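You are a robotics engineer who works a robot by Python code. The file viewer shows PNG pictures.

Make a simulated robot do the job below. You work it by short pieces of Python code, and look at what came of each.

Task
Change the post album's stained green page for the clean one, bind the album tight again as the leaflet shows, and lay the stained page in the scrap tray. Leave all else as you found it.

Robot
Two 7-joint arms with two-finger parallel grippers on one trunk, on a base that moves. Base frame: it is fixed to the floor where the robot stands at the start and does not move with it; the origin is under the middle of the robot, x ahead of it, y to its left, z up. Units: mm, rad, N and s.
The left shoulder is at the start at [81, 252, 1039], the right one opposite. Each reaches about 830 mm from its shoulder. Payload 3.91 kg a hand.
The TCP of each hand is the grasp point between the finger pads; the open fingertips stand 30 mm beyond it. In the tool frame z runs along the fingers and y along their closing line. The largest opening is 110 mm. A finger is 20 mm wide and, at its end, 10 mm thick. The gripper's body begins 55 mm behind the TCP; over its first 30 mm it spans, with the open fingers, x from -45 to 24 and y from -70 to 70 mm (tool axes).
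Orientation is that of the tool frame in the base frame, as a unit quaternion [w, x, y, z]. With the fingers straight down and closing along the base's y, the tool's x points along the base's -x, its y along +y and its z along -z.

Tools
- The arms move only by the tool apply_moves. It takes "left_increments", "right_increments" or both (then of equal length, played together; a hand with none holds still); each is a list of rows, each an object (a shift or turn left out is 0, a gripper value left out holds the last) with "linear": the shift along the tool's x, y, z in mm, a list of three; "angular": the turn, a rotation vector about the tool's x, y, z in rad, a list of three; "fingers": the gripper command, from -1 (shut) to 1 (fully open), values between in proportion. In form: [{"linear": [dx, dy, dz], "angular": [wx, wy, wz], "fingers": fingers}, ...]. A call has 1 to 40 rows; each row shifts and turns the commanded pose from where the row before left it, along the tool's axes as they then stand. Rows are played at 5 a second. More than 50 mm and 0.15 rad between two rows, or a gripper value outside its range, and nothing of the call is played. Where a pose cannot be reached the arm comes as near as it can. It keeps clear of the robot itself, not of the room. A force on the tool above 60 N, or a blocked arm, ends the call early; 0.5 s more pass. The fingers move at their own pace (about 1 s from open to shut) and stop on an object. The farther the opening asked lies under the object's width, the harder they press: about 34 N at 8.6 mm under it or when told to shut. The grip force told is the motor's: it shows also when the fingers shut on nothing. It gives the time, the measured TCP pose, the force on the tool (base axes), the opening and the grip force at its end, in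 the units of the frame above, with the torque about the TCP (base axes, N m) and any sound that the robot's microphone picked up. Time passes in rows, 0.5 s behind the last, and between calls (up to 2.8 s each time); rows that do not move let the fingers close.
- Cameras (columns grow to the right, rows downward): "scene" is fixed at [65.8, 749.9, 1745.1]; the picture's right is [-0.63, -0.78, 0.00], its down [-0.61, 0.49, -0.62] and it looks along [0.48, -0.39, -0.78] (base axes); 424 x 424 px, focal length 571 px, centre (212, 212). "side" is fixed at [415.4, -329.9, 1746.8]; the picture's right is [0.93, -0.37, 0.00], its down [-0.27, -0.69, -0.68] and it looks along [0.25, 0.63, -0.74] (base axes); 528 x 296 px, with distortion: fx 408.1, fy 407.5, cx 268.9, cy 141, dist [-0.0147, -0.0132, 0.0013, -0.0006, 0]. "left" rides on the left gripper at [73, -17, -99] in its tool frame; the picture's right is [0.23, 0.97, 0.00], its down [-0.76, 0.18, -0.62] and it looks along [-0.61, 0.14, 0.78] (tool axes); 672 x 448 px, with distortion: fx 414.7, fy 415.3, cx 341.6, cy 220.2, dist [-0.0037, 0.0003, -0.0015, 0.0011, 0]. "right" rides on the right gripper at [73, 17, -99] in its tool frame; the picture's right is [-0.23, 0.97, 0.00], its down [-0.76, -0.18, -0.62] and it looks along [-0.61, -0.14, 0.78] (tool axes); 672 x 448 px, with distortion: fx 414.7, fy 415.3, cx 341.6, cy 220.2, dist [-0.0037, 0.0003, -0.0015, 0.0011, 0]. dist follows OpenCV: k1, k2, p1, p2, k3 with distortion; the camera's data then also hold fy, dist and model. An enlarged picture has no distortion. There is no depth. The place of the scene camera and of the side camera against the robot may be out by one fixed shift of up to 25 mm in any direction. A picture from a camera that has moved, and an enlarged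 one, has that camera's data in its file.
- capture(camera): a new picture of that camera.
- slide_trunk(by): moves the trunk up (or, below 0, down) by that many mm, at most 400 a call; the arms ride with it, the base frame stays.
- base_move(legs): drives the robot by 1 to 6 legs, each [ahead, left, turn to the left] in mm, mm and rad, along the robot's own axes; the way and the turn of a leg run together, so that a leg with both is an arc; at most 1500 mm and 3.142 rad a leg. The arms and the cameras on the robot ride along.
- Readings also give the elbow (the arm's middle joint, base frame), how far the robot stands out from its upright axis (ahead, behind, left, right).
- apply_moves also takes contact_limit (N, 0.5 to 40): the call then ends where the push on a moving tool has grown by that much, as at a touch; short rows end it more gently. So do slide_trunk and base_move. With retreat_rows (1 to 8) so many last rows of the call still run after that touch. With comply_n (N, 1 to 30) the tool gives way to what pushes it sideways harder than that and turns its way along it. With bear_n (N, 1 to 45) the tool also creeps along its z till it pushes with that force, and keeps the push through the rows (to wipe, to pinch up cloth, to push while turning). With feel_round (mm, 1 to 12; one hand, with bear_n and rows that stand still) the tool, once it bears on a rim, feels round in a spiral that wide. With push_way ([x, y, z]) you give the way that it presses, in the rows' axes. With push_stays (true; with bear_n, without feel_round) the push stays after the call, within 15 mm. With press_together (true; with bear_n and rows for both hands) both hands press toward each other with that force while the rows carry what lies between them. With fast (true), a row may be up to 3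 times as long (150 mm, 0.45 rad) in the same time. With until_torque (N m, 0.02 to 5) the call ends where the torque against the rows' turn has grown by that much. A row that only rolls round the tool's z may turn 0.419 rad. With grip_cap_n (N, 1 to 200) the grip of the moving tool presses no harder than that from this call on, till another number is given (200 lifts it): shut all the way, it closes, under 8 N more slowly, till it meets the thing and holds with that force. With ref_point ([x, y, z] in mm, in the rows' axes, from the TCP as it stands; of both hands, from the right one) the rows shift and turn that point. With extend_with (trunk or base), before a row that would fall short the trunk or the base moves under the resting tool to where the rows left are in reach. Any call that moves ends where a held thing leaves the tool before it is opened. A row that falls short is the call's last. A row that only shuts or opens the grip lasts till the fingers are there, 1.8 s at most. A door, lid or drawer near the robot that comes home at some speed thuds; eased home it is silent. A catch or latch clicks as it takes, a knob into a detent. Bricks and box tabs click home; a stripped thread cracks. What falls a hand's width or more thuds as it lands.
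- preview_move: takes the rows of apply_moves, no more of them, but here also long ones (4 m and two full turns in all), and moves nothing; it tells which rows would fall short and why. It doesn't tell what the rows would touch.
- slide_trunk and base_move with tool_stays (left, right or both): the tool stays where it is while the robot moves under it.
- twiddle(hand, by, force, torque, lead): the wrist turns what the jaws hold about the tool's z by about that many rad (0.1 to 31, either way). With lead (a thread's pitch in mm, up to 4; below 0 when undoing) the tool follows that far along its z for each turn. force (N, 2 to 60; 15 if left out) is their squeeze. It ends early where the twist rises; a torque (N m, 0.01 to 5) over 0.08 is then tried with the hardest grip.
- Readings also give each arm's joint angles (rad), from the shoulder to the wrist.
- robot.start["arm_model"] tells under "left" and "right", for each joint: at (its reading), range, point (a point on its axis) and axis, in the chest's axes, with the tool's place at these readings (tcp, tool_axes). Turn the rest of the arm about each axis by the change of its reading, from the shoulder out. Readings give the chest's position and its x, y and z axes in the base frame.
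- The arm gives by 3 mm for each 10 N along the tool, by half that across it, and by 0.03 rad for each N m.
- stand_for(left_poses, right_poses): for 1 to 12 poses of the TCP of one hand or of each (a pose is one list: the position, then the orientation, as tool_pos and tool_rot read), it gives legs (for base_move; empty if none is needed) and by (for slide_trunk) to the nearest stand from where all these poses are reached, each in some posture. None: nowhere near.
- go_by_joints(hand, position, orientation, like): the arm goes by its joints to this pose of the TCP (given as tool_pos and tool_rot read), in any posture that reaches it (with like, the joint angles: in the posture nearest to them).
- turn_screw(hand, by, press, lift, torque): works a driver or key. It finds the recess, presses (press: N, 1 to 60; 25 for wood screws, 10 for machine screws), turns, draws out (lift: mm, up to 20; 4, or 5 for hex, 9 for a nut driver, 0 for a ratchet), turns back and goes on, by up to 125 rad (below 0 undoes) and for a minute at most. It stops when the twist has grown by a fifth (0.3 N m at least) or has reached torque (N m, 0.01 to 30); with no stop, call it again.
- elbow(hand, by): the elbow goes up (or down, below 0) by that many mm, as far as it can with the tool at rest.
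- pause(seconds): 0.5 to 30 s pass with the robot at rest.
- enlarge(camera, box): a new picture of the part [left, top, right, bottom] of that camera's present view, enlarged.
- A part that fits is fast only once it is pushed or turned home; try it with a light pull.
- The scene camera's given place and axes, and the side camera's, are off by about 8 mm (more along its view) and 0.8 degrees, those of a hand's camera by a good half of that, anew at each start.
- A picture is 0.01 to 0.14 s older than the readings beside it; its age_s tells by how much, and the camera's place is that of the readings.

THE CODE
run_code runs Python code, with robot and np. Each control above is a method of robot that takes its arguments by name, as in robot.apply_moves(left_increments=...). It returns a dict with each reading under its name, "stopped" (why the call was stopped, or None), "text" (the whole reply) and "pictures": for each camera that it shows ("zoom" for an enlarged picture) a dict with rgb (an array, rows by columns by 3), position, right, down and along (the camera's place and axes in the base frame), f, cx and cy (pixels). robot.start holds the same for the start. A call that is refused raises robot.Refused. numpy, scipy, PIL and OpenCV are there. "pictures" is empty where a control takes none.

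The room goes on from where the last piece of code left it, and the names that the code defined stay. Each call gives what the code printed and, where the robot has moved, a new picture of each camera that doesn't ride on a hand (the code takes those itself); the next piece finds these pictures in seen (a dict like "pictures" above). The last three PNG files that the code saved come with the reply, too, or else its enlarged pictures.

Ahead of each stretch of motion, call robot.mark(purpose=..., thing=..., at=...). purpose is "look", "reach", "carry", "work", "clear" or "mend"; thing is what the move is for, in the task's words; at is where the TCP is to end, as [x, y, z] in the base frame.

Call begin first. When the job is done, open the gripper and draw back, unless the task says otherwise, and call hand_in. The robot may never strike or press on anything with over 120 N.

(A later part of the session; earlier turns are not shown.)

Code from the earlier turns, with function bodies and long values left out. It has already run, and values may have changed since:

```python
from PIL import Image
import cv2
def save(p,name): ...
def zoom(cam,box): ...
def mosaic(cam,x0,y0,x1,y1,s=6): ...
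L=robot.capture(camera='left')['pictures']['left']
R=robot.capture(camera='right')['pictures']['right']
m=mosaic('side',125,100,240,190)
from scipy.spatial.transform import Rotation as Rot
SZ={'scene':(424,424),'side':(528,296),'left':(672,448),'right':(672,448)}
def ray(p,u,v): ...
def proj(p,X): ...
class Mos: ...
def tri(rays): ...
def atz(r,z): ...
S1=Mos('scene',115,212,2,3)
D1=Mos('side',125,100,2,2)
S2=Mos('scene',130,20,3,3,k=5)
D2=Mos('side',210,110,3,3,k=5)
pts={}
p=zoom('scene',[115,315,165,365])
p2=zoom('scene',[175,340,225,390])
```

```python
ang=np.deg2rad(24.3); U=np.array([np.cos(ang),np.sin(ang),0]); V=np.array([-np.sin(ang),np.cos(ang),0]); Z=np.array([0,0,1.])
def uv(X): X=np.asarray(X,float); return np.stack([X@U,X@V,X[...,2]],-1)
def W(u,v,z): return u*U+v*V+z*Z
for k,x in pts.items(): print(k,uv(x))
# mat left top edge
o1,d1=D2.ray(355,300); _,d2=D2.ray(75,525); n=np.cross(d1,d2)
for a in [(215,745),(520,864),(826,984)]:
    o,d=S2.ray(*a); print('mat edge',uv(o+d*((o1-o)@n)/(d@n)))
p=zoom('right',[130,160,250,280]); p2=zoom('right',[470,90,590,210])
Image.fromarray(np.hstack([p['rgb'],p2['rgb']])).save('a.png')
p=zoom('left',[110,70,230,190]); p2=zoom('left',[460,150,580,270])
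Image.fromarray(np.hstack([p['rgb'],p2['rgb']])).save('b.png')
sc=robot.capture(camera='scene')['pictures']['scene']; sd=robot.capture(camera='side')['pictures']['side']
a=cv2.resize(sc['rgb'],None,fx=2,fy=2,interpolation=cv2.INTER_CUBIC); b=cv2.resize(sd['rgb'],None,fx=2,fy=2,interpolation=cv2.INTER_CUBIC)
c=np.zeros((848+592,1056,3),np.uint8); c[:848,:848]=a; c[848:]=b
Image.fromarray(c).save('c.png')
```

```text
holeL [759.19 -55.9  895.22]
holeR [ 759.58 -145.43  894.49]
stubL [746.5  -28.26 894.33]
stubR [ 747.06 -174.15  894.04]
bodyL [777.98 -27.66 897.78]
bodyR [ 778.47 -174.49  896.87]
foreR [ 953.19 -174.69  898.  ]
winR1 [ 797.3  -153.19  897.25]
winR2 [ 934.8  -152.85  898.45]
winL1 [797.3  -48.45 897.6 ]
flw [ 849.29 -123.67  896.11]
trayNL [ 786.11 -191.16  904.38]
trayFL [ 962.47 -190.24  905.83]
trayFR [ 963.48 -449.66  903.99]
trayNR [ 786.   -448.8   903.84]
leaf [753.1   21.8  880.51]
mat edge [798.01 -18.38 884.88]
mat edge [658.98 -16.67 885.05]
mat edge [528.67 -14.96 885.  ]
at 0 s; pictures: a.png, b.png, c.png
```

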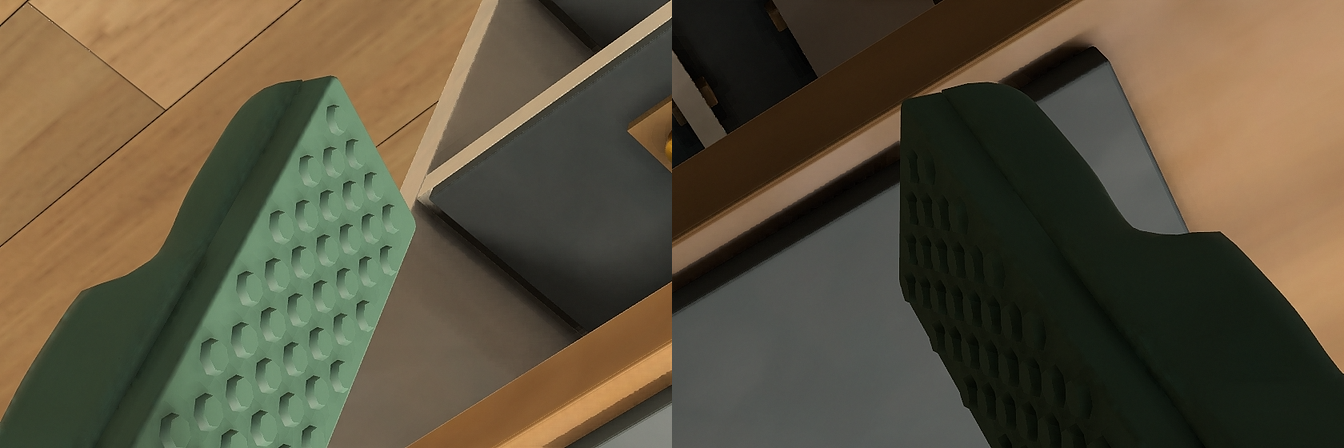

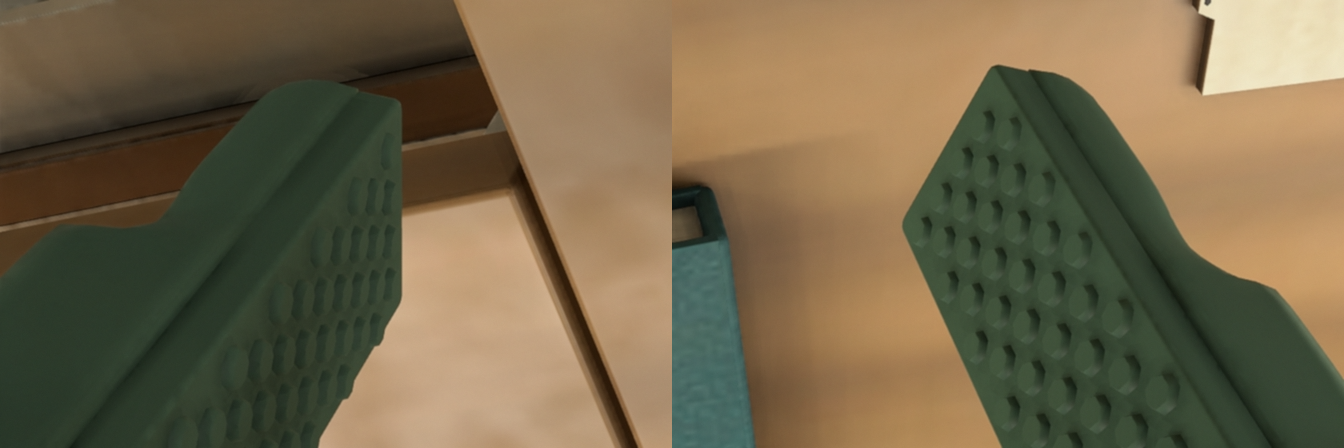

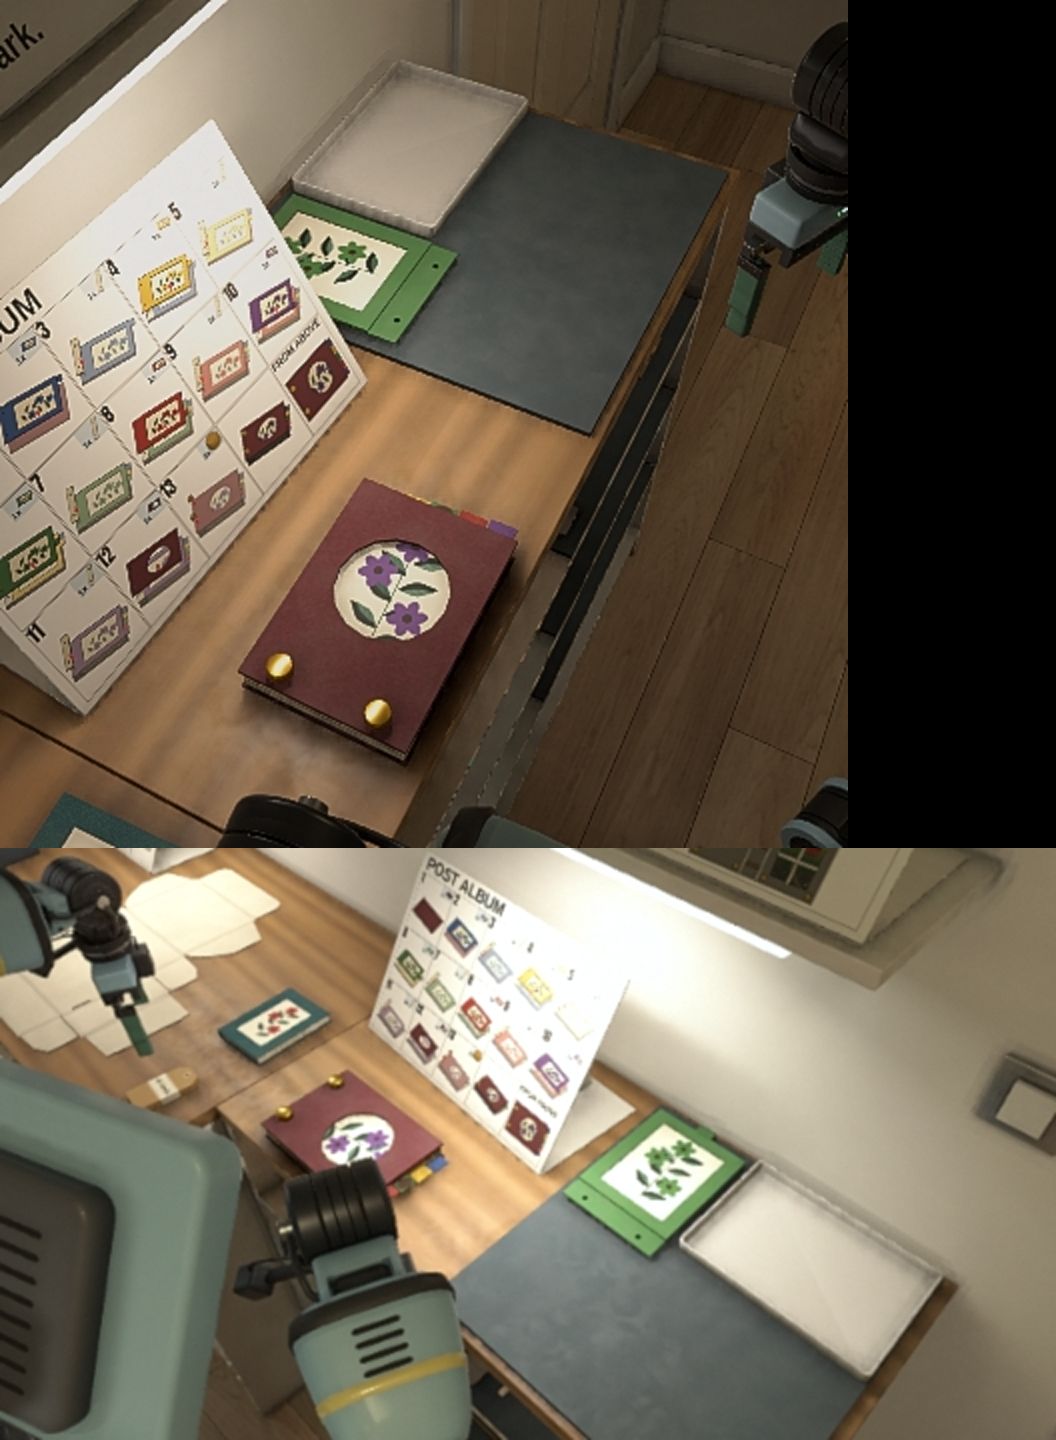

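```python
# leaflet plane
SL=Mos('scene',0,60,3,4); DL=Mos('side',175,0,2,4)
P=[]
for a,b in [((638,0.5),(842,387)),((1102,790),(570,984)),((671,107),(792,442)),((279,1310),(243,537)),((470,1104),(297,538)),((647,913),(403,614)),((307,429),(537,276))]:
    X,e=tri([SL.ray(*a),DL.ray(*b)]); print(uv(X),e); 
    if max(e)<4: P.append(X)
P=np.array(P); c=P.mean(0); nrm=np.linalg.svd(P-c)[2][2]; print(uv(nrm)*100)
ex=-V-nrm*(-V@nrm); ex/=np.linalg.norm(ex); ey=np.cross(nrm,ex); ey*=-np.sign(ey[2])
def rect(M,c,ex,ey,xr,yr,s):
    xs=np.arange(xr[0],xr[1],1/s); ys=np.arange(yr[0],yr[1],1/s)
    G=c+xs[None,:,None]*ex+ys[:,None,None]*ey
    out=np.zeros(G.shape,np.uint8)
    for p in ([q for r in M.t for q in r] if hasattr(M,'t') else [M]):
        q=proj(p,G.reshape(-1,3)).reshape(len(ys),len(xs),2).astype(np.float32)
        H_,W_=p['rgb'].shape[:2]
        m=(q[...,0]>=-1)&(q[...,0]<=W_)&(q[...,1]>=-1)&(q[...,1]<=H_)
        im=cv2.remap(p['rgb'],q[...,0],q[...,1],cv2.INTER_CUBIC,borderMode=cv2.BORDER_REPLICATE)
        out[m]=im[m]
    return out
Image.fromarray(rect(SL,c,ex,ey,(-200,100),(-110,170),5)).save('a.png')
o,d=ray(sd,502,10); Xb=o+d*(970-o@U)/(d@U); print('shelf back',uv(Xb))
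for a in [(440,68.5),(440,60),(395,52),(285,0)]: print(uv(atz(ray(sd,*a),Xb[2])),uv(atz(ray(sd,*a),Xb[2]-25)))
# lamp line triangulation
o1,d1=ray(sd,393,53); _,d2=ray(sd,288,1); n=np.cross(d1,d2)
for a in [(0,86),(95,2)]:
    o,d=ray(sc,*a); print('lamp',uv(o+d*((o1-o)@n)/(d@n)))
```

```text
[ 899.3    10.15 1140.87] [2.37, 2.37]
[753.05  20.94 879.42] [1.16, 1.16]
[ 884.41   21.48 1115.62] [1.76, 1.76]
[836.22 328.87 923.44] [9.25, 9.25]
[814.74 265.08 965.39] [1.13, 1.13]
[809.73 185.66 966.59] [0.82, 0.82]
[ 894.71  179.64 1117.29] [0.93, 0.93]
[ 87.15  -4.73 -48.81]
shelf back [ 970.   -317.85 1392.11]
[ 745.79 -321.35 1392.11] [ 781.23 -310.76 1367.11]
[ 764.25 -311.48 1392.11] [ 801.   -300.2  1367.11]
[ 735.21 -253.84 1392.11] [ 769.91 -238.49 1367.11]
[ 734.59  -32.9  1392.11] [ 769.26   -1.98 1367.11]
lamp [ 749.78  356.36 1388.14]
lamp [ 767.63  171.26 1372.05]
at 0 s; pictures: a.png
```

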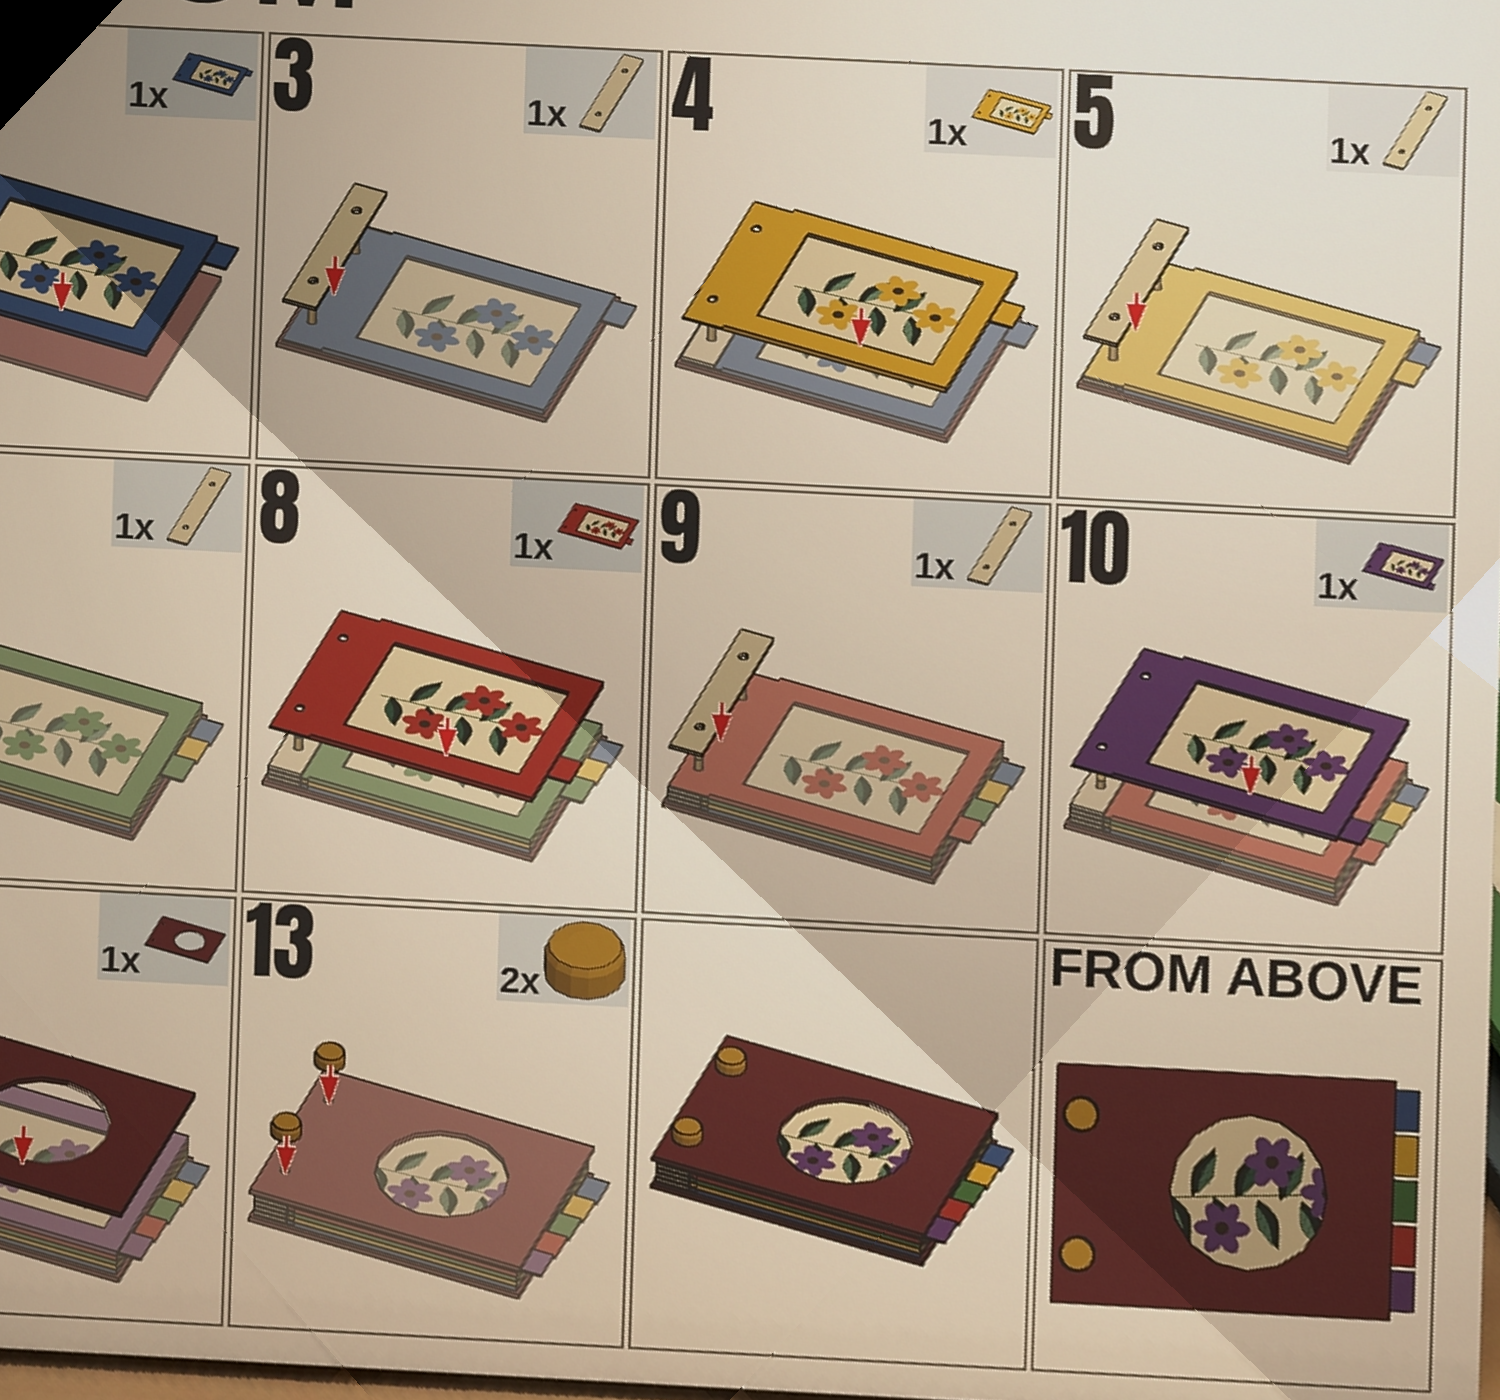

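```python
from scipy.optimize import least_squares
def Rq(q): return Rot.from_quat([q[1],q[2],q[3],q[0]]).as_matrix()
def qR(R): x=Rot.from_matrix(R).as_quat(); return [float(x[3]),float(x[0]),float(x[1]),float(x[2])]
def Rdown(a):  # a: heading of tool -x in table frame (0 = +U, 90 = +V), degrees
    a=np.deg2rad(a); x=-(np.cos(a)*U+np.sin(a)*V); z=-Z; return np.stack([x,np.cross(z,x),z],1)
AM=robot.start['arm_model']
def fk(h,q):
    m=AM[h]; R=np.eye(3); t=np.zeros(3); P=[]
    for i in range(7):
        a=np.array(m['axis'][i]); a/=np.linalg.norm(a); p=np.array(m['point'][i])
        P.append(R@p+t)
        Ri=Rot.from_rotvec(a*(q[i]-m['at'][i])).as_matrix()
        t=t+R@(p-Ri@p); R=R@Ri
    return R@np.array(m['tcp'])+t, R@np.array(m['tool_axes']).T, P
C0=np.array(robot.start['chest axes']).T; c0=np.array(robot.start['chest position'])
print(c0+C0@fk('right',AM['right']['at'])[0], C0@fk('right',AM['right']['at'])[1])
def chest(bu,bv,hd,dz=0):
    Rz=Rot.from_euler('z',np.deg2rad(hd)).as_matrix(); return W(bu,bv,dz)+Rz@(c0-[2.7,-4.4,0]),Rz@C0
def ik(h,pos,R,ch,q0):
    c,C=ch; rg=np.array(AM[h]['range'])
    def f(q):
        p,Rr,_=fk(h,q); return np.r_[(c+C@p-pos)/10,Rot.from_matrix((C@Rr).T@R).as_rotvec()*20,0.05*(q-q0)]
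    s=least_squares(f,np.clip(q0,rg[:,0]+.06,rg[:,1]-.06),bounds=(rg[:,0]+.05,rg[:,1]-.05))
    return s.x,np.linalg.norm(s.fun[:6]),uv(c+C@fk(h,s.x)[2][3])
for bu,bv in [(130,0),(130,80),(100,60)]:
  ch=chest(bu,bv,24.3); print('base',bu,bv)
  q=np.array(AM['right']['at'])
  for n,p,a in [('hold',(600,160,935),45),('alb',(548,287,930),90),('slotA',(548,-30,920),90),('slotB',(548,-300,920),90),('clean',(813,-164,925),180),('tray',(813,-275,925),90),('spacer0',(610,341,925),0),('spacerB',(610,-250,915),0),('clean2',(787,-101,925),90),('cleanm',(813,-164,925),0),('albm',(548,287,930),-90)]:
    q1,e,el=ik('right',W(*p),Rdown(a),ch,q); print(n,q1,round(e,2),el)
    if e<.2:q=q1
  q=np.array(AM['left']['at'])
  for n,p,a in [('s1',(565,341,940),0),('s2',(654,341,940),0),('s1',(565,341,940),-90),('cov',(610,318,935),0),('covA',(610,0,920),0)]:
    q1,e,el=ik('left',W(*p),Rdown(a),ch,q); print(n,q1,round(e,2),el)
```

```text
[ 427.45   64.9  1043.69] [[-1. -0.  0.]
 [ 0.  1.  0.]
 [-0.  0. -1.]]
base 130 0
hold [ 2.27 -0.26 -1.43  1.14 -1.52  1.71 -2.52] 0.0 [ 520.37 -134.67 1079.29]
alb [ 2.35 -0.35 -1.53  1.28 -1.49  1.39 -2.95] 6.97 [ 504.66 -104.7  1098.57]
slotA [ 2.05  0.3  -1.23  1.99 -1.57  1.91 -2.95] 2.19 [ 533.95 -317.53 1013.11]
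slotB [ 2.07  0.98 -1.2   2.38 -1.5   1.96 -2.95] 10.6 [ 417.91 -507.53 1031.36]
clean [ 2.2   0.11 -2.52  0.08 -2.81 -1.73 -2.95] 19.92 [ 541.71 -267.2  1029.27]
tray [ 2.81  0.52 -2.52  1.79 -1.89  0.76 -2.95] 16.36 [ 458.89 -398.36 1201.14]
spacer0 [ 2.32 -0.35 -1.57  1.09 -1.45  1.23 -1.7 ] 10.93 [ 506.54 -104.68 1088.1 ]
spacerB [ 2.2   0.93 -1.42  1.96 -1.48  1.73 -2.1 ] 0.0 [ 431.02 -496.14 1053.6 ]
clean2 [ 2.87  0.16 -2.51  1.74 -1.57  0.62 -2.95] 13.48 [ 475.36 -283.95 1237.14]
cleanm [ 2.25  0.24 -1.5   0.78 -1.57  1.71 -2.6 ] 0.0 [ 537.11 -296.14 1073.86]
albm [ 2.38 -0.35 -1.57  1.2  -1.37  1.36 -0.02] 6.23 [ 502.97 -104.68 1106.48]
s1 [ 0.32  2.52 -0.11  2.01 -0.39  0.84  2.95] 7.12 [ 306.86  454.21 1290.41]
s2 [ 0.05  2.52  0.11  1.68 -0.4   0.96  2.95] 7.26 [ 372.05  448.86 1258.43]
s1 [ 0.25  2.47  0.19  2.08 -0.86  1.    2.11] 0.0 [ 322.37  458.4  1280.29]
cov [ 0.17  2.52  0.03  1.88 -0.36  0.85  2.95] 7.98 [ 344.64  450.89 1274.82]
covA [-0.25  2.52  0.62  2.19  0.06  0.14  2.95] 19.53 [ 431.83  437.47 1209.82]
base 130 80
hold [ 2.24 -0.   -1.41  1.46 -1.51  1.74 -2.46] 0.0 [ 539.72 -137.72 1070.33]
alb [ 2.26 -0.33 -1.43  1.31 -1.57  1.67 -2.95] 3.39 [ 512.15  -32.99 1075.36]
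slotA [ 2.    0.5  -1.17  2.16 -1.54  1.96 -2.95] 3.59 [ 511.27 -304.03 1004.89]
slotB [ 2.16  1.13 -1.33  2.41 -1.56  1.96 -2.95] 14.64 [ 376.32 -456.18 1047.13]
clean [ 2.2   0.24 -2.52  0.08 -2.81 -1.78 -2.95] 20.62 [ 536.72 -227.99 1028.01]
tray [ 2.79  0.67 -2.52  1.79 -2.02  0.8  -2.95] 18.13 [ 441.52 -361.66 1179.42]
spacer0 [ 2.34 -0.35 -1.57  1.03 -1.41  1.43 -1.75] 5.24 [ 505.46  -24.68 1094.36]
spacerB [ 2.17  1.11 -1.39  1.93 -1.5   1.75 -2.31] 0.0 [ 383.66 -451.77 1047.39]
clean2 [ 2.86  0.34 -2.52  1.82 -1.7   0.7  -2.95] 14.13 [ 467.19 -262.06 1228.53]
cleanm [ 2.24  0.39 -1.47  0.84 -1.6   1.72 -2.7 ] 0.0 [ 525.76 -267.37 1069.47]
albm [ 2.39 -0.35 -1.57  1.17 -1.34  1.57 -0.05] 0.47 [ 502.34  -24.68 1109.21]
s1 [ 0.28  2.52  0.01  2.1  -0.28  0.73  2.95] 9.99 [ 318.95  531.24 1287.68]
s2 [ 0.03  2.52  0.21  1.78 -0.32  0.85  2.95] 10.3 [ 378.08  526.4  1255.96]
s1 [ 0.11  2.52  0.47  2.11 -0.91  1.02  2.38] 0.0 [ 359.49  520.59 1274.02]
cov [ 0.13  2.52  0.15  1.98 -0.27  0.73  2.95] 10.9 [ 355.63  528.05 1270.48]
covA [-0.86  2.52  1.57  2.07  1.64 -1.08  1.45] 15.69 [ 493.42  507.26 1074.52]
base 100 60
hold [ 2.25 -0.09 -1.43  1.26 -1.52  1.73 -2.57] 0.0 [ 505.52 -129.52 1074.9 ]
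alb [ 2.3  -0.35 -1.48  1.22 -1.57  1.59 -2.95] 5.26 [ 477.03  -44.79 1085.35]
slotA [ 2.06  0.45 -1.24  2.05 -1.57  1.91 -2.95] 4.74 [ 489.75 -306.83 1019.53]
slotB [ 2.92  0.97 -2.37  2.4  -1.77  1.37 -2.95] 13.9 [ 342.42 -449.71 1165.86]
clean [ 2.2   0.2  -2.52  0.08 -2.81 -1.69 -2.95] 20.38 [ 508.53 -237.16 1027.98]
tray [ 2.75  0.61 -2.52  1.7  -2.02  0.73 -2.95] 18.32 [ 425.81 -364.23 1177.98]
spacer0 [ 2.32 -0.35 -1.57  0.98 -1.43  1.36 -1.81] 7.29 [ 476.33  -44.68 1089.37]
spacerB [ 2.19  1.   -1.41  1.82 -1.51  1.74 -2.32] 0.0 [ 382.72 -451.54 1050.37]
clean2 [ 2.82  0.28 -2.52  1.72 -1.7   0.65 -2.95] 14.82 [ 448.31 -262.98 1221.43]
cleanm [ 2.26  0.15 -1.5   0.39 -1.61  1.7  -2.9 ] 0.0 [ 509.79 -207.4  1076.77]
albm [ 2.37 -0.35 -1.57  1.09 -1.37  1.52 -0.13] 2.29 [ 473.55  -44.68 1103.87]
s1 [ 0.21  2.52  0.05  1.98 -0.31  0.79  2.95] 9.34 [ 306.28  510.4  1279.87]
s2 [-0.05  2.52  0.27  1.63 -0.37  0.93  2.95] 9.69 [ 365.48  505.14 1242.27]
s1 [ 0.07  2.52  0.45  2.   -0.89  1.05  2.27] 0.0 [ 339.46  501.1  1266.86]
cov [ 0.06  2.52  0.18  1.84 -0.31  0.81  2.95] 10.3 [ 341.55  507.14 1260.3 ]
covA [-0.41  2.52  0.78  2.12  0.06  0.08  2.95] 22.53 [ 427.07  494.47 1174.23]
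at 0 s; pictures: none, as the robot has not moved
```

```python
def ikm(h,pos,R,ch,q0):
    c,C=ch; rg=np.array(AM[h]['range'])
    def f(q):
        p,Rr,_=fk(h,q); m=np.minimum(q-rg[:,0],rg[:,1]-q)
        return np.r_[(c+C@p-pos)/10,Rot.from_matrix((C@Rr).T@R).as_rotvec()*20,0.03*(q-q0),0.3*np.maximum(0,0.5-m)]
    s=least_squares(f,np.clip(q0,rg[:,0]+.06,rg[:,1]-.06),bounds=(rg[:,0]+.02,rg[:,1]-.02))
    return s.x,np.linalg.norm(s.fun[:6]),uv(c+C@fk(h,s.x)[2][3]),np.minimum(s.x-rg[:,0],rg[:,1]-s.x).min()
for bu,bv,dz in [(130,150,0),(130,150,100),(130,200,100),(130,100,100)]:
  ch=chest(bu,bv,24.3,dz); print('base',bu,bv,dz)
  q=np.array(AM['right']['at'])
  for n,p,a in [('hold',(600,160,935),0),('cov',(610,318,935),0),('covA',(610,0,920),0),('alb',(548,270,930),-90),('slotA',(548,-50,920),-90),('slotB',(548,-320,920),-90),('tray',(813,-295,925),-90),('clean',(830,-164,925),0),('spacerB',(610,-250,915),0),('spacer0',(610,341,925),0)]:
    q1,e,el,m=ikm('right',W(*p),Rdown(a),ch,q); print(n,q1,round(e,2),el,round(m,2))
    if e<.2:q=q1
  q=np.array(AM['left']['at'])
  for n,p,a in [('s1',(565,341,940),-90),('s2',(654,341,940),-90),('s1',(565,341,940),-150),('park',(600,410,910),-90)]:
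    q1,e,el,m=ikm('left',W(*p),Rdown(a),ch,q); print(n,q1,round(e,2),el,round(m,2))
```

```text
base 130 150 0
hold [ 2.45  0.22 -1.67  1.66 -1.29  1.52 -1.72] 0.0 [ 526.3  -139.61 1133.22] 0.49
cov [ 2.44 -0.29 -1.67  1.05 -1.25  1.55 -1.82] 0.0 [ 507.21   26.95 1122.44] 0.11
covA [ 2.47  0.66 -1.74  1.91 -1.33  1.51 -1.92] 0.0 [ 477.13 -278.36 1121.19] 0.5
alb [ 2.44 -0.09 -1.62  1.51 -1.28  1.51  0.02] 0.0 [ 524.42  -37.65 1130.  ] 0.31
slotA [ 2.49  0.88 -1.72  2.18 -1.34  1.54 -0.29] 0.0 [ 431.16 -335.72 1111.81] 0.33
slotB [ 2.49  1.49 -1.71  1.94 -1.47  1.74 -1.11] 0.0 [ 263.7  -426.64 1054.43] 0.26
tray [ 2.37  0.47 -2.07  0.36 -1.13  1.61 -1.72] 0.01 [ 513.64 -223.4  1090.17] 0.32
clean [ 2.35  0.38 -1.84  0.59 -1.31  1.61 -2.95] 0.01 [ 523.51 -194.24 1093.78] 0.05
spacerB [ 2.51  1.23 -1.81  1.85 -1.43  1.63 -2.53] 0.0 [ 341.77 -400.89 1081.56] 0.37
spacer0 [ 2.41 -0.38 -1.67  0.93 -1.27  1.56 -1.85] 0.0 [ 497.92   53.41 1110.65] 0.02
s1 [-0.33  2.41  1.08  2.09 -1.16  1.34  2.76] 0.0 [ 426.56  610.22 1189.79] 0.16
s2 [-0.6   2.48  1.32  1.74 -1.28  1.52  2.6 ] 0.0 [ 470.48  588.95 1137.87] 0.09
s1 [-0.55  2.35  1.35  2.09 -1.26  1.51  1.78] 0.0 [ 441.51  623.64 1140.38] 0.22
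park [-0.45  2.24  1.09  2.   -1.29  1.4   2.57] 0.0 [ 411.53  650.27 1144.34] 0.32
base 130 150 100
hold [ 2.17  0.22 -1.63  1.69 -1.56  1.51 -1.67] 0.0 [ 539.44 -142.11 1143.17] 0.5
cov [ 2.16 -0.28 -1.62  1.09 -1.55  1.53 -1.77] 0.0 [ 520.01   23.03 1138.23] 0.12
covA [ 2.16  0.67 -1.67  1.93 -1.6   1.48 -1.88] 0.0 [ 487.08 -281.65 1138.7 ] 0.53
alb [ 2.15 -0.09 -1.63  1.54 -1.57  1.52  0.06] 0.0 [ 537.14  -38.07 1136.72] 0.31
slotA [ 2.17  0.89 -1.68  2.2  -1.63  1.48 -0.26] 0.0 [ 440.3  -337.92 1138.2 ] 0.31
slotB [ 2.17  1.5  -1.68  1.96 -1.6   1.49 -1.12] 0.0 [ 259.96 -427.57 1137.22] 0.52
tray [ 2.14  0.54 -1.66  0.47 -1.49  1.51 -1.65] 0.0 [ 509.23 -242.41 1130.84] 0.43
clean [ 2.13  0.42 -1.62  0.65 -1.54  1.52 -2.91] 0.0 [ 524.46 -205.22 1130.29] 0.09
spacerB [ 2.14  1.24 -1.65  1.86 -1.61  1.48 -2.52] 0.0 [ 343.55 -402.95 1134.48] 0.48
spacer0 [ 2.13 -0.37 -1.62  0.96 -1.58  1.53 -1.81] 0.0 [ 508.02   49.97 1128.71] 0.03
s1 [-0.67  2.37  1.17  2.13 -1.47  1.3   2.87] 0.0 [ 456.78  619.14 1208.39] 0.13
s2 [-0.72  2.49  1.19  1.78 -1.4   1.32  2.63] 0.0 [ 482.41  586.99 1202.59] 0.08
s1 [-0.69  2.36  1.2   2.13 -1.48  1.32  1.83] 0.0 [ 456.88  620.66 1203.11] 0.2
park [-0.67  2.25  1.05  2.01 -1.5   1.24  2.63] 0.0 [ 430.82  649.18 1196.93] 0.32
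base 130 200 100
hold [ 2.17  0.37 -1.63  1.81 -1.57  1.51 -1.7 ] 0.0 [ 529.38 -139.91 1143.28] 0.5
cov [ 2.17 -0.11 -1.63  1.32 -1.55  1.52 -1.72] 0.0 [ 535.84   18.78 1140.49] 0.29
covA [ 2.17  0.81 -1.68  1.96 -1.6   1.48 -1.99] 0.0 [ 459.46 -267.83 1139.39] 0.53
alb [ 2.16  0.06 -1.63  1.71 -1.58  1.51  0.08] 0.0 [ 542.33  -38.07 1139.02] 0.46
slotA [ 2.17  1.04 -1.69  2.21 -1.63  1.48 -0.4 ] 0.0 [ 401.4  -320.14 1138.63] 0.3
slotB [ 2.18  1.55 -1.68  1.84 -1.59  1.48 -1.28] 0.0 [ 246.32 -379.42 1137.12] 0.52
tray [ 2.12  0.48 -1.62  0.19 -1.51  1.5  -1.86] 0.8 [ 517.1  -174.48 1126.91] 0.16
clean [ 2.12  0.49 -1.59  0.64 -1.57  1.51 -2.98] 0.52 [ 516.11 -176.99 1128.51] 0.02
spacerB [ 2.19  1.31 -1.71  1.77 -1.58  1.46 -2.67] 0.0 [ 324.02 -360.91 1139.27] 0.33
spacer0 [ 2.14 -0.19 -1.62  1.22 -1.58  1.52 -1.74] 0.0 [ 529.78   43.36 1130.93] 0.22
s1 [-0.7   2.52  1.21  2.08 -1.46  1.29  2.97] 0.0 [ 486.02  628.08 1211.08] 0.03
s2 [-1.    2.55  1.57  1.76 -1.59  1.54  2.73] 0.63 [ 500.48  618.57 1133.9 ] 0.02
s1 [-0.73  2.51  1.25  2.08 -1.47  1.32  1.93] 0.0 [ 486.56  630.54 1202.54] 0.06
park [-0.71  2.38  1.1   2.   -1.5   1.24  2.75] 0.0 [ 460.86  667.48 1197.81] 0.19
base 130 100 100
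hold [ 2.17  0.08 -1.63  1.56 -1.56  1.51 -1.66] 0.0 [ 542.42 -142.72 1142.64] 0.48
cov [ 2.12 -0.38 -1.57  0.97 -1.61  1.51 -1.79] 1.59 [ 505.83    4.32 1128.46] 0.02
covA [ 2.16  0.53 -1.67  1.87 -1.59  1.48 -1.8 ] 0.0 [ 510.19 -290.67 1138.49] 0.53
alb [ 2.15 -0.25 -1.62  1.34 -1.57  1.52  0.02] 0.0 [ 523.81  -37.42 1134.74] 0.16
slotA [ 2.16  0.74 -1.67  2.16 -1.62  1.49 -0.14] 0.0 [ 475.03 -348.69 1137.39] 0.35
slotB [ 2.17  1.44 -1.68  2.06 -1.61  1.49 -0.95] 0.0 [ 281.57 -473.45 1137.3 ] 0.46
tray [ 2.14  0.57 -1.64  0.69 -1.52  1.51 -1.45] 0.0 [ 504.89 -301.19 1132.41] 0.5
clean [ 2.13  0.36 -1.62  0.69 -1.54  1.52 -2.81] 0.0 [ 530.31 -236.25 1130.74] 0.19
spacerB [ 2.13  1.16 -1.64  1.92 -1.61  1.48 -2.38] 0.0 [ 368.77 -440.46 1133.13] 0.52
spacer0 [ 2.09 -0.38 -1.57  0.98 -1.65  1.45 -1.77] 3.19 [ 505.41    4.32 1120.24] 0.02
s1 [-0.57  2.24  1.05  2.15 -1.46  1.27  2.74] 0.0 [ 422.91  600.86 1216.6 ] 0.26
s2 [-0.7   2.37  1.15  1.8  -1.41  1.32  2.53] 0.0 [ 458.71  569.06 1201.26] 0.2
s1 [-0.65  2.22  1.14  2.15 -1.49  1.33  1.7 ] 0.0 [ 422.66  605.25 1201.82] 0.35
park [-0.55  2.16  0.9   2.   -1.47  1.2   2.49] 0.0 [ 401.83  620.08 1208.71] 0.4
at 0 s; pictures: none, as the robot has not moved
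```

```python
from scipy.spatial.transform import Slerp
ST=dict(robot.start)
def upd(r,show=True):
    for k,v in r.items():
        if k not in('pictures',): ST[k]=v
    if show:
        print('t',r.get('time'),'stopped:',r.get('stopped'))
        for h in('left','right'):
            p,R=pose(h); print(' ',h,uv(p),'a=%.2f'%head(R),'tilt',np.round(np.rad2deg(uv(R[:,2])[:2]),2),'F',uv(ST[h+'_contact_force']),'T',ST[h+'_ft_torque'],'gap',ST[h+'_finger_gap'],'grip',ST[h+'_grip_force'])
        ex=[l for l in r['text'].split('\n') if not l.startswith(('left_','right_','time','trunk','robot x','stands','chest'))]
        if ex: print('  ',ex)
    return r
def pose(h): return np.array(ST[h+'_tool_pos'],float),Rq(ST[h+'_tool_rot'])
def head(R): x=uv(-R[:,0]); return np.rad2deg(np.arctan2(x[1],x[0]))
def fg(gap): return float(np.clip(gap/55-1,-1,1))
def path(p0,R0,g0,wps,step=40,astep=0.13,blend=25):
    # wps: (pos, R, gap); returns dense path and its cost
    P=[p0];Rs=[R0];G=[g0]
    for p,R,g in wps:
        P.append(np.array(p,float)); Rs.append(Rs[-1] if R is None else R); G.append(G[-1] if g is None else g)
    X=[];S=[];RR=[];GG=[];s=0
    for i in range(len(P)-1):
        rv=Rot.from_matrix(Rs[i].T@Rs[i+1]).as_rotvec()
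        c=max(np.linalg.norm(P[i+1]-P[i])/step,np.linalg.norm(rv)/astep,1e-3)
        for t in np.linspace(0,1,200,endpoint=False):
            X.append(P[i]+t*(P[i+1]-P[i])); RR.append(Rs[i]@Rot.from_rotvec(t*rv).as_matrix()); GG.append(G[i]+t*(G[i+1]-G[i])); S.append(s+t*c)
        s+=c
    X.append(P[-1]);RR.append(Rs[-1]);GG.append(G[-1]);S.append(s)
    return np.array(S),np.array(X),RR,np.array(GG)
def sample(pa,n,ease=True):
    S,X,RR,G=pa; t=np.linspace(0,1,n+1)
    if ease and n>=3:
        w=np.minimum(1,np.minimum(np.arange(n)+.8,n-np.arange(n)-.3)/2.2); t=np.r_[0,np.cumsum(w)/w.sum()]
    ss=t*S[-1]; idx=np.clip(np.searchsorted(S,ss-1e-9),0,len(S)-1); idx[0]=0; idx[-1]=len(S)-1
    return [(X[i],RR[i],G[i]) for i in idx]
def rows_of(sm,usef):
    rows=[]
    for (p,R,_),(p1,R1,g) in zip(sm[:-1],sm[1:]):
        d={'linear':(R.T@(p1-p)).tolist(),'angular':Rot.from_matrix(R.T@R1).as_rotvec().tolist()}
        if usef: d['fingers']=fg(g)
        rows.append(d)
    return rows
def plan(left=None,right=None,step=40,astep=0.13,n=None,hold=0):
    pas={}
    for h,w in(('left',left),('right',right)):
        if w: p,R=pose(h); pas[h]=(path(p,R,ST[h+'_finger_gap'],w,step,astep),any(x[2] is not None for x in w))
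    if n is None:
        c=max(pa[0][-1] for pa,_ in pas.values()); n=int(np.ceil(c+1.8)) if c>1 else (2 if c>.3 else 1)
    return {h+'_increments':rows_of(sample(pa,n),f)+[{'linear':[0,0,0]}]*hold for h,(pa,f) in pas.items()}
def go(left=None,right=None,step=40,astep=0.13,n=None,hold=0,show=True,**kw):
    return upd(robot.apply_moves(**plan(left,right,step,astep,n,hold),**kw),show)
def prev(left=None,right=None,**kw): print(robot.preview_move(**plan(left,right,**kw))['text'])
def mark(purpose,thing,p): robot.mark(purpose=purpose,thing=thing,at=[float(x) for x in p])
def cap(c): return robot.capture(camera=c)['pictures'][c]
LOG=[]
def snap(h,z=None):
    p=cap(h) if z is None else zoom(h,z); p['tool']=pose(h); p['gap']=ST[h+'_finger_gap']; p['cam']=h; LOG.append(p); return p
L0=snap('left'); R0=snap('right')
pl=W(540,440,1015); pr=np.array([440,-25,1030.])
prev(left=[(pl,Rdown(-130),None)],right=[(pr,None,None)])
```

```text
every row is in reach
at 0 s; pictures: scene, side
```

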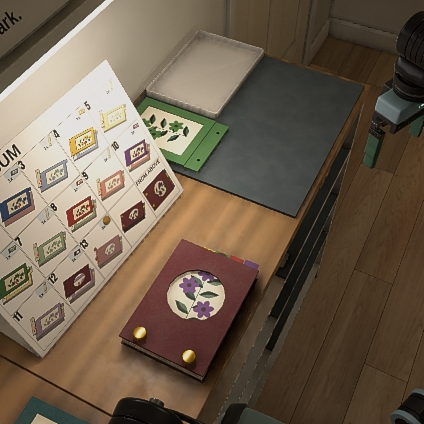

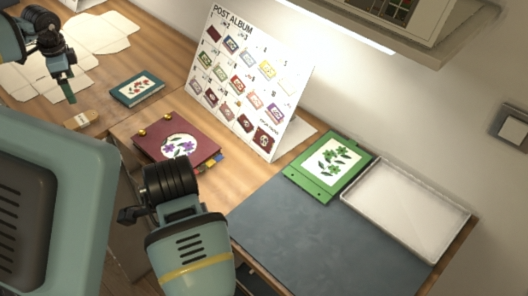

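```python
FZ={'R':[snap('right',[130,160,250,280]),snap('right',[470,90,590,210])],'L':[snap('left',[110,70,230,190]),snap('left',[460,150,580,270])]}
SC_F=zoom('scene',[350,105,420,175]); SD_F=zoom('side',[30,60,118,110]); POSE0={h:pose(h) for h in('left','right')}
mark('reach','album screws',pl)
go(left=[(pl,Rdown(-130),None)],right=[(pr,None,None)])
L1=snap('left'); R1=snap('right')
th=0.4251; M=np.array([[np.sin(th),-(1-np.cos(th))],[1-np.cos(th),np.sin(th)]])/th
x,y,hd=ST['robot x, y, heading']; d=W(145,160,0)[:2]-[x,y]; leg=np.linalg.solve(M,d); print(leg)
r=upd(robot.base_move(legs=[[float(leg[0]),float(leg[1]),th]],tool_stays='left'))
print(r['text'])
L2=snap('left'); R2=snap('right')
Image.fromarray(np.vstack([np.hstack([L1['rgb'],R1['rgb']]),np.hstack([L2['rgb'],R2['rgb']])])).save('a.png')
```

```text
t 3.7 stopped: None
  left [ 540.6   440.35 1016.  ] a=-129.99 tilt [-0.08  0.34] F [ 0.4   0.15 -0.3 ] T [0.0, 0.01, 0.0] gap 109.8 grip 0.1
  right [ 389.59 -205.64 1030.  ] a=-24.30 tilt [-0.1   0.05] F [0.62 0.16 0.8 ] T [-0.02, 0.01, 0.0] gap 109.9 grip 0.0
   ["left joints allow a turn about the tool's z of: [4.189, -2.269]", "right joints allow a turn about the tool's z of: [4.887, -1.396]"]
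[107.26 193.2 ]
t 8.7 stopped: None
  left [ 539.74  443.04 1014.5 ] a=-129.57 tilt [-0.14  0.09] F [0.04 0.09 0.  ] T [-0.01, 0.02, 0.02] gap 109.8 grip 0.0
  right [ 585.15  141.21 1030.3 ] a=0.19 tilt [0.02 0.11] F [-0.44  0.97  0.4 ] T [-0.01, -0.02, -0.02] gap 109.9 grip 0.1
time: 8.7
left_tool_pos: [309.6, 625.9, 1014.5]
left_tool_rot: [-0.001, 0.795, 0.607, -0.001]
left_contact_force: [0.0, 0.1, 0.0]
left_ft_torque: [-0.01, 0.02, 0.02]
left_finger_gap: 109.8
left_grip_force: 0.0
left_joint angles: [0.312, 2.358, 0.546, 2.15, -0.848, 1.299, 1.682]
left_elbow: [21.0, 714.6, 1267.3]
right_tool_pos: [475.2, 369.5, 1030.3]
right_tool_rot: [0.0, -0.212, 0.977, 0.001]
right_contact_force: [-0.8, 0.7, 0.4]
right_ft_torque: [-0.01, -0.02, -0.02]
right_finger_gap: 109.9
right_grip_force: 0.1
right_joint angles: [2.499, 0.304, -1.421, 1.728, -1.203, 1.759, -1.656]
right_elbow: [550.4, 76.8, 1150.6]
trunk travel left (down, up): [-300.0, 214.0]
robot x, y, heading: [63.7, 208.9, 0.428]
stands out: [489.0, 315.0, 556.0, 383.0]
chest position: [121.3, 238.7, 1050.6]
chest axes: [[0.7582, 0.344, -0.5538], [-0.4135, 0.9105, -0.0005], [0.5041, 0.2294, 0.8326]]
at 9 s; pictures: scene, side, a.png
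```

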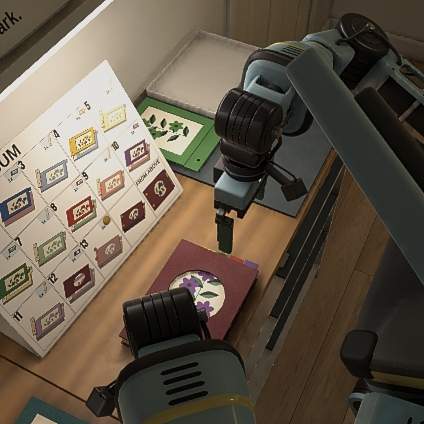

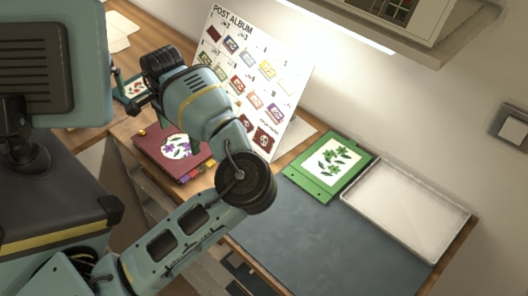

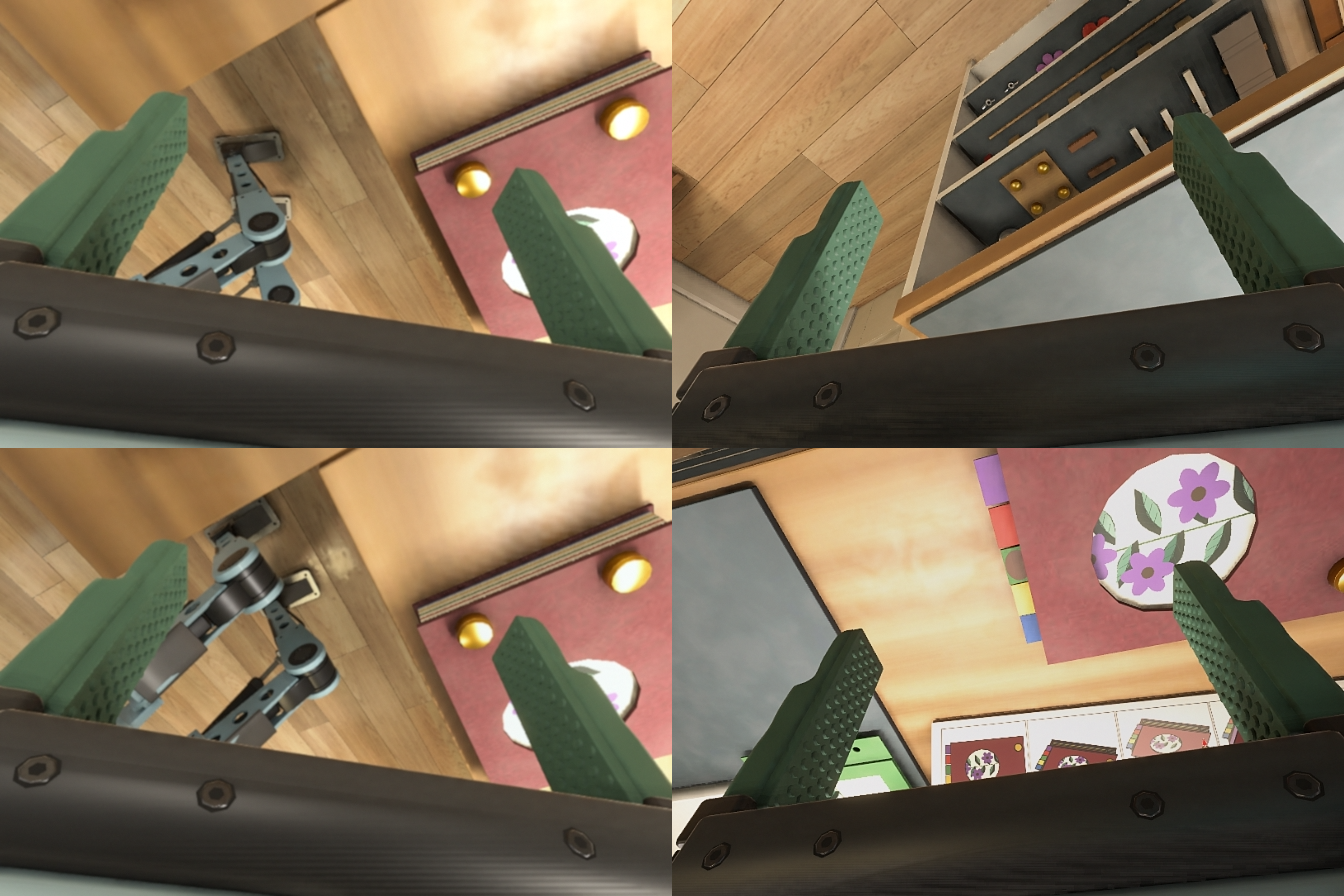

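```python
for p in [L0,L1,L2,R0,R1,R2]:
    t,R=p['tool']; print(p['cam'],R.T@(p['position']-t),100*R.T@p['along'],100*R.T@p['right'])
def toT(p,X): t,R=p['tool']; return (np.asarray(X)-t)@R
def fromT(p,X): t,R=p['tool']; return t+np.asarray(X)@R.T
for k,obs in [('R',[[(333,76),(415,225)],[(231,98),(231,295)]]),('L',[[(401,100),(401,300)],[(327,65),(231,226)]])]:
    for i,s in enumerate([-1,1]):
        p=FZ[k][i]; X=[[10,s*55,30],[-10,s*55,30]]
        print(k,s,proj(p,fromT(p,X)).ravel(),obs[i],p['f'])
        for o in obs[i]:
            o_,d=ray(p,*o); o_=toT(p,o_); d=d@p['tool'][1]; print('   ',o_+d*(30-o_[2])/d[2])
ML=Mos('left',400,30,2,2,k=3) if False else None
ZL=snap('left',[400,40,672,220]); ZR=snap('right',[290,0,672,250])
Image.fromarray(np.vstack([cv2.resize(ZL['rgb'],None,fx=2,fy=2,interpolation=cv2.INTER_CUBIC),cv2.resize(ZR['rgb'],None,fx=2,fy=2,interpolation=cv2.INTER_CUBIC)])).save('a.png')
Image.fromarray(np.hstack([SC_F['rgb'],cv2.copyMakeBorder(SD_F['rgb'],0,128,0,0,0)])).save('b.png')
```

```text
left [ 73.9 -16.7 -98.4] [-60.76  14.17  78.15] [22.76 97.37  0.04]
left [ 72.39 -17.27 -97.76] [-60.86  14.26  78.05] [22.65 97.4  -0.14]
left [ 72.76 -17.25 -98.38] [-60.69  14.03  78.23] [22.7  97.38  0.14]
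right [ 72.2   15.7  -99.06] [-60.88 -14.09  78.07] [-22.68  97.4   -0.11]
right [ 73.    17.   -98.95] [-60.71 -14.15  78.2 ] [-22.69  97.39   0.  ]
right [  72.33   17.66 -100.2 ] [-60.64 -14.32  78.22] [-22.73  97.38   0.2 ]
R -1 [331.34   7.42 418.27 170.12] [(333, 76), (415, 225)] 1546.8
    [  2.76 -58.38  30.  ]
    [-16.69 -58.39  30.  ]
R 1 [240.95  15.04 238.34 216.79] [(231, 98), (231, 295)] 1551.0
    [ 2.38 54.24 30.  ]
    [-18.63  54.41  30.  ]
L -1 [378.57 116.44 380.2  314.96] [(401, 100), (401, 300)] 1548.9
    [ 11.95 -53.11  30.  ]
    [ -7.92 -53.09  30.  ]
L 1 [243.72  67.16 156.87 227.73] [(327, 65), (231, 226)] 1548.9
    [12.05 62.69 30.  ]
    [-8.03 62.41 30.  ]
at 9 s; pictures: a.png, b.png
```

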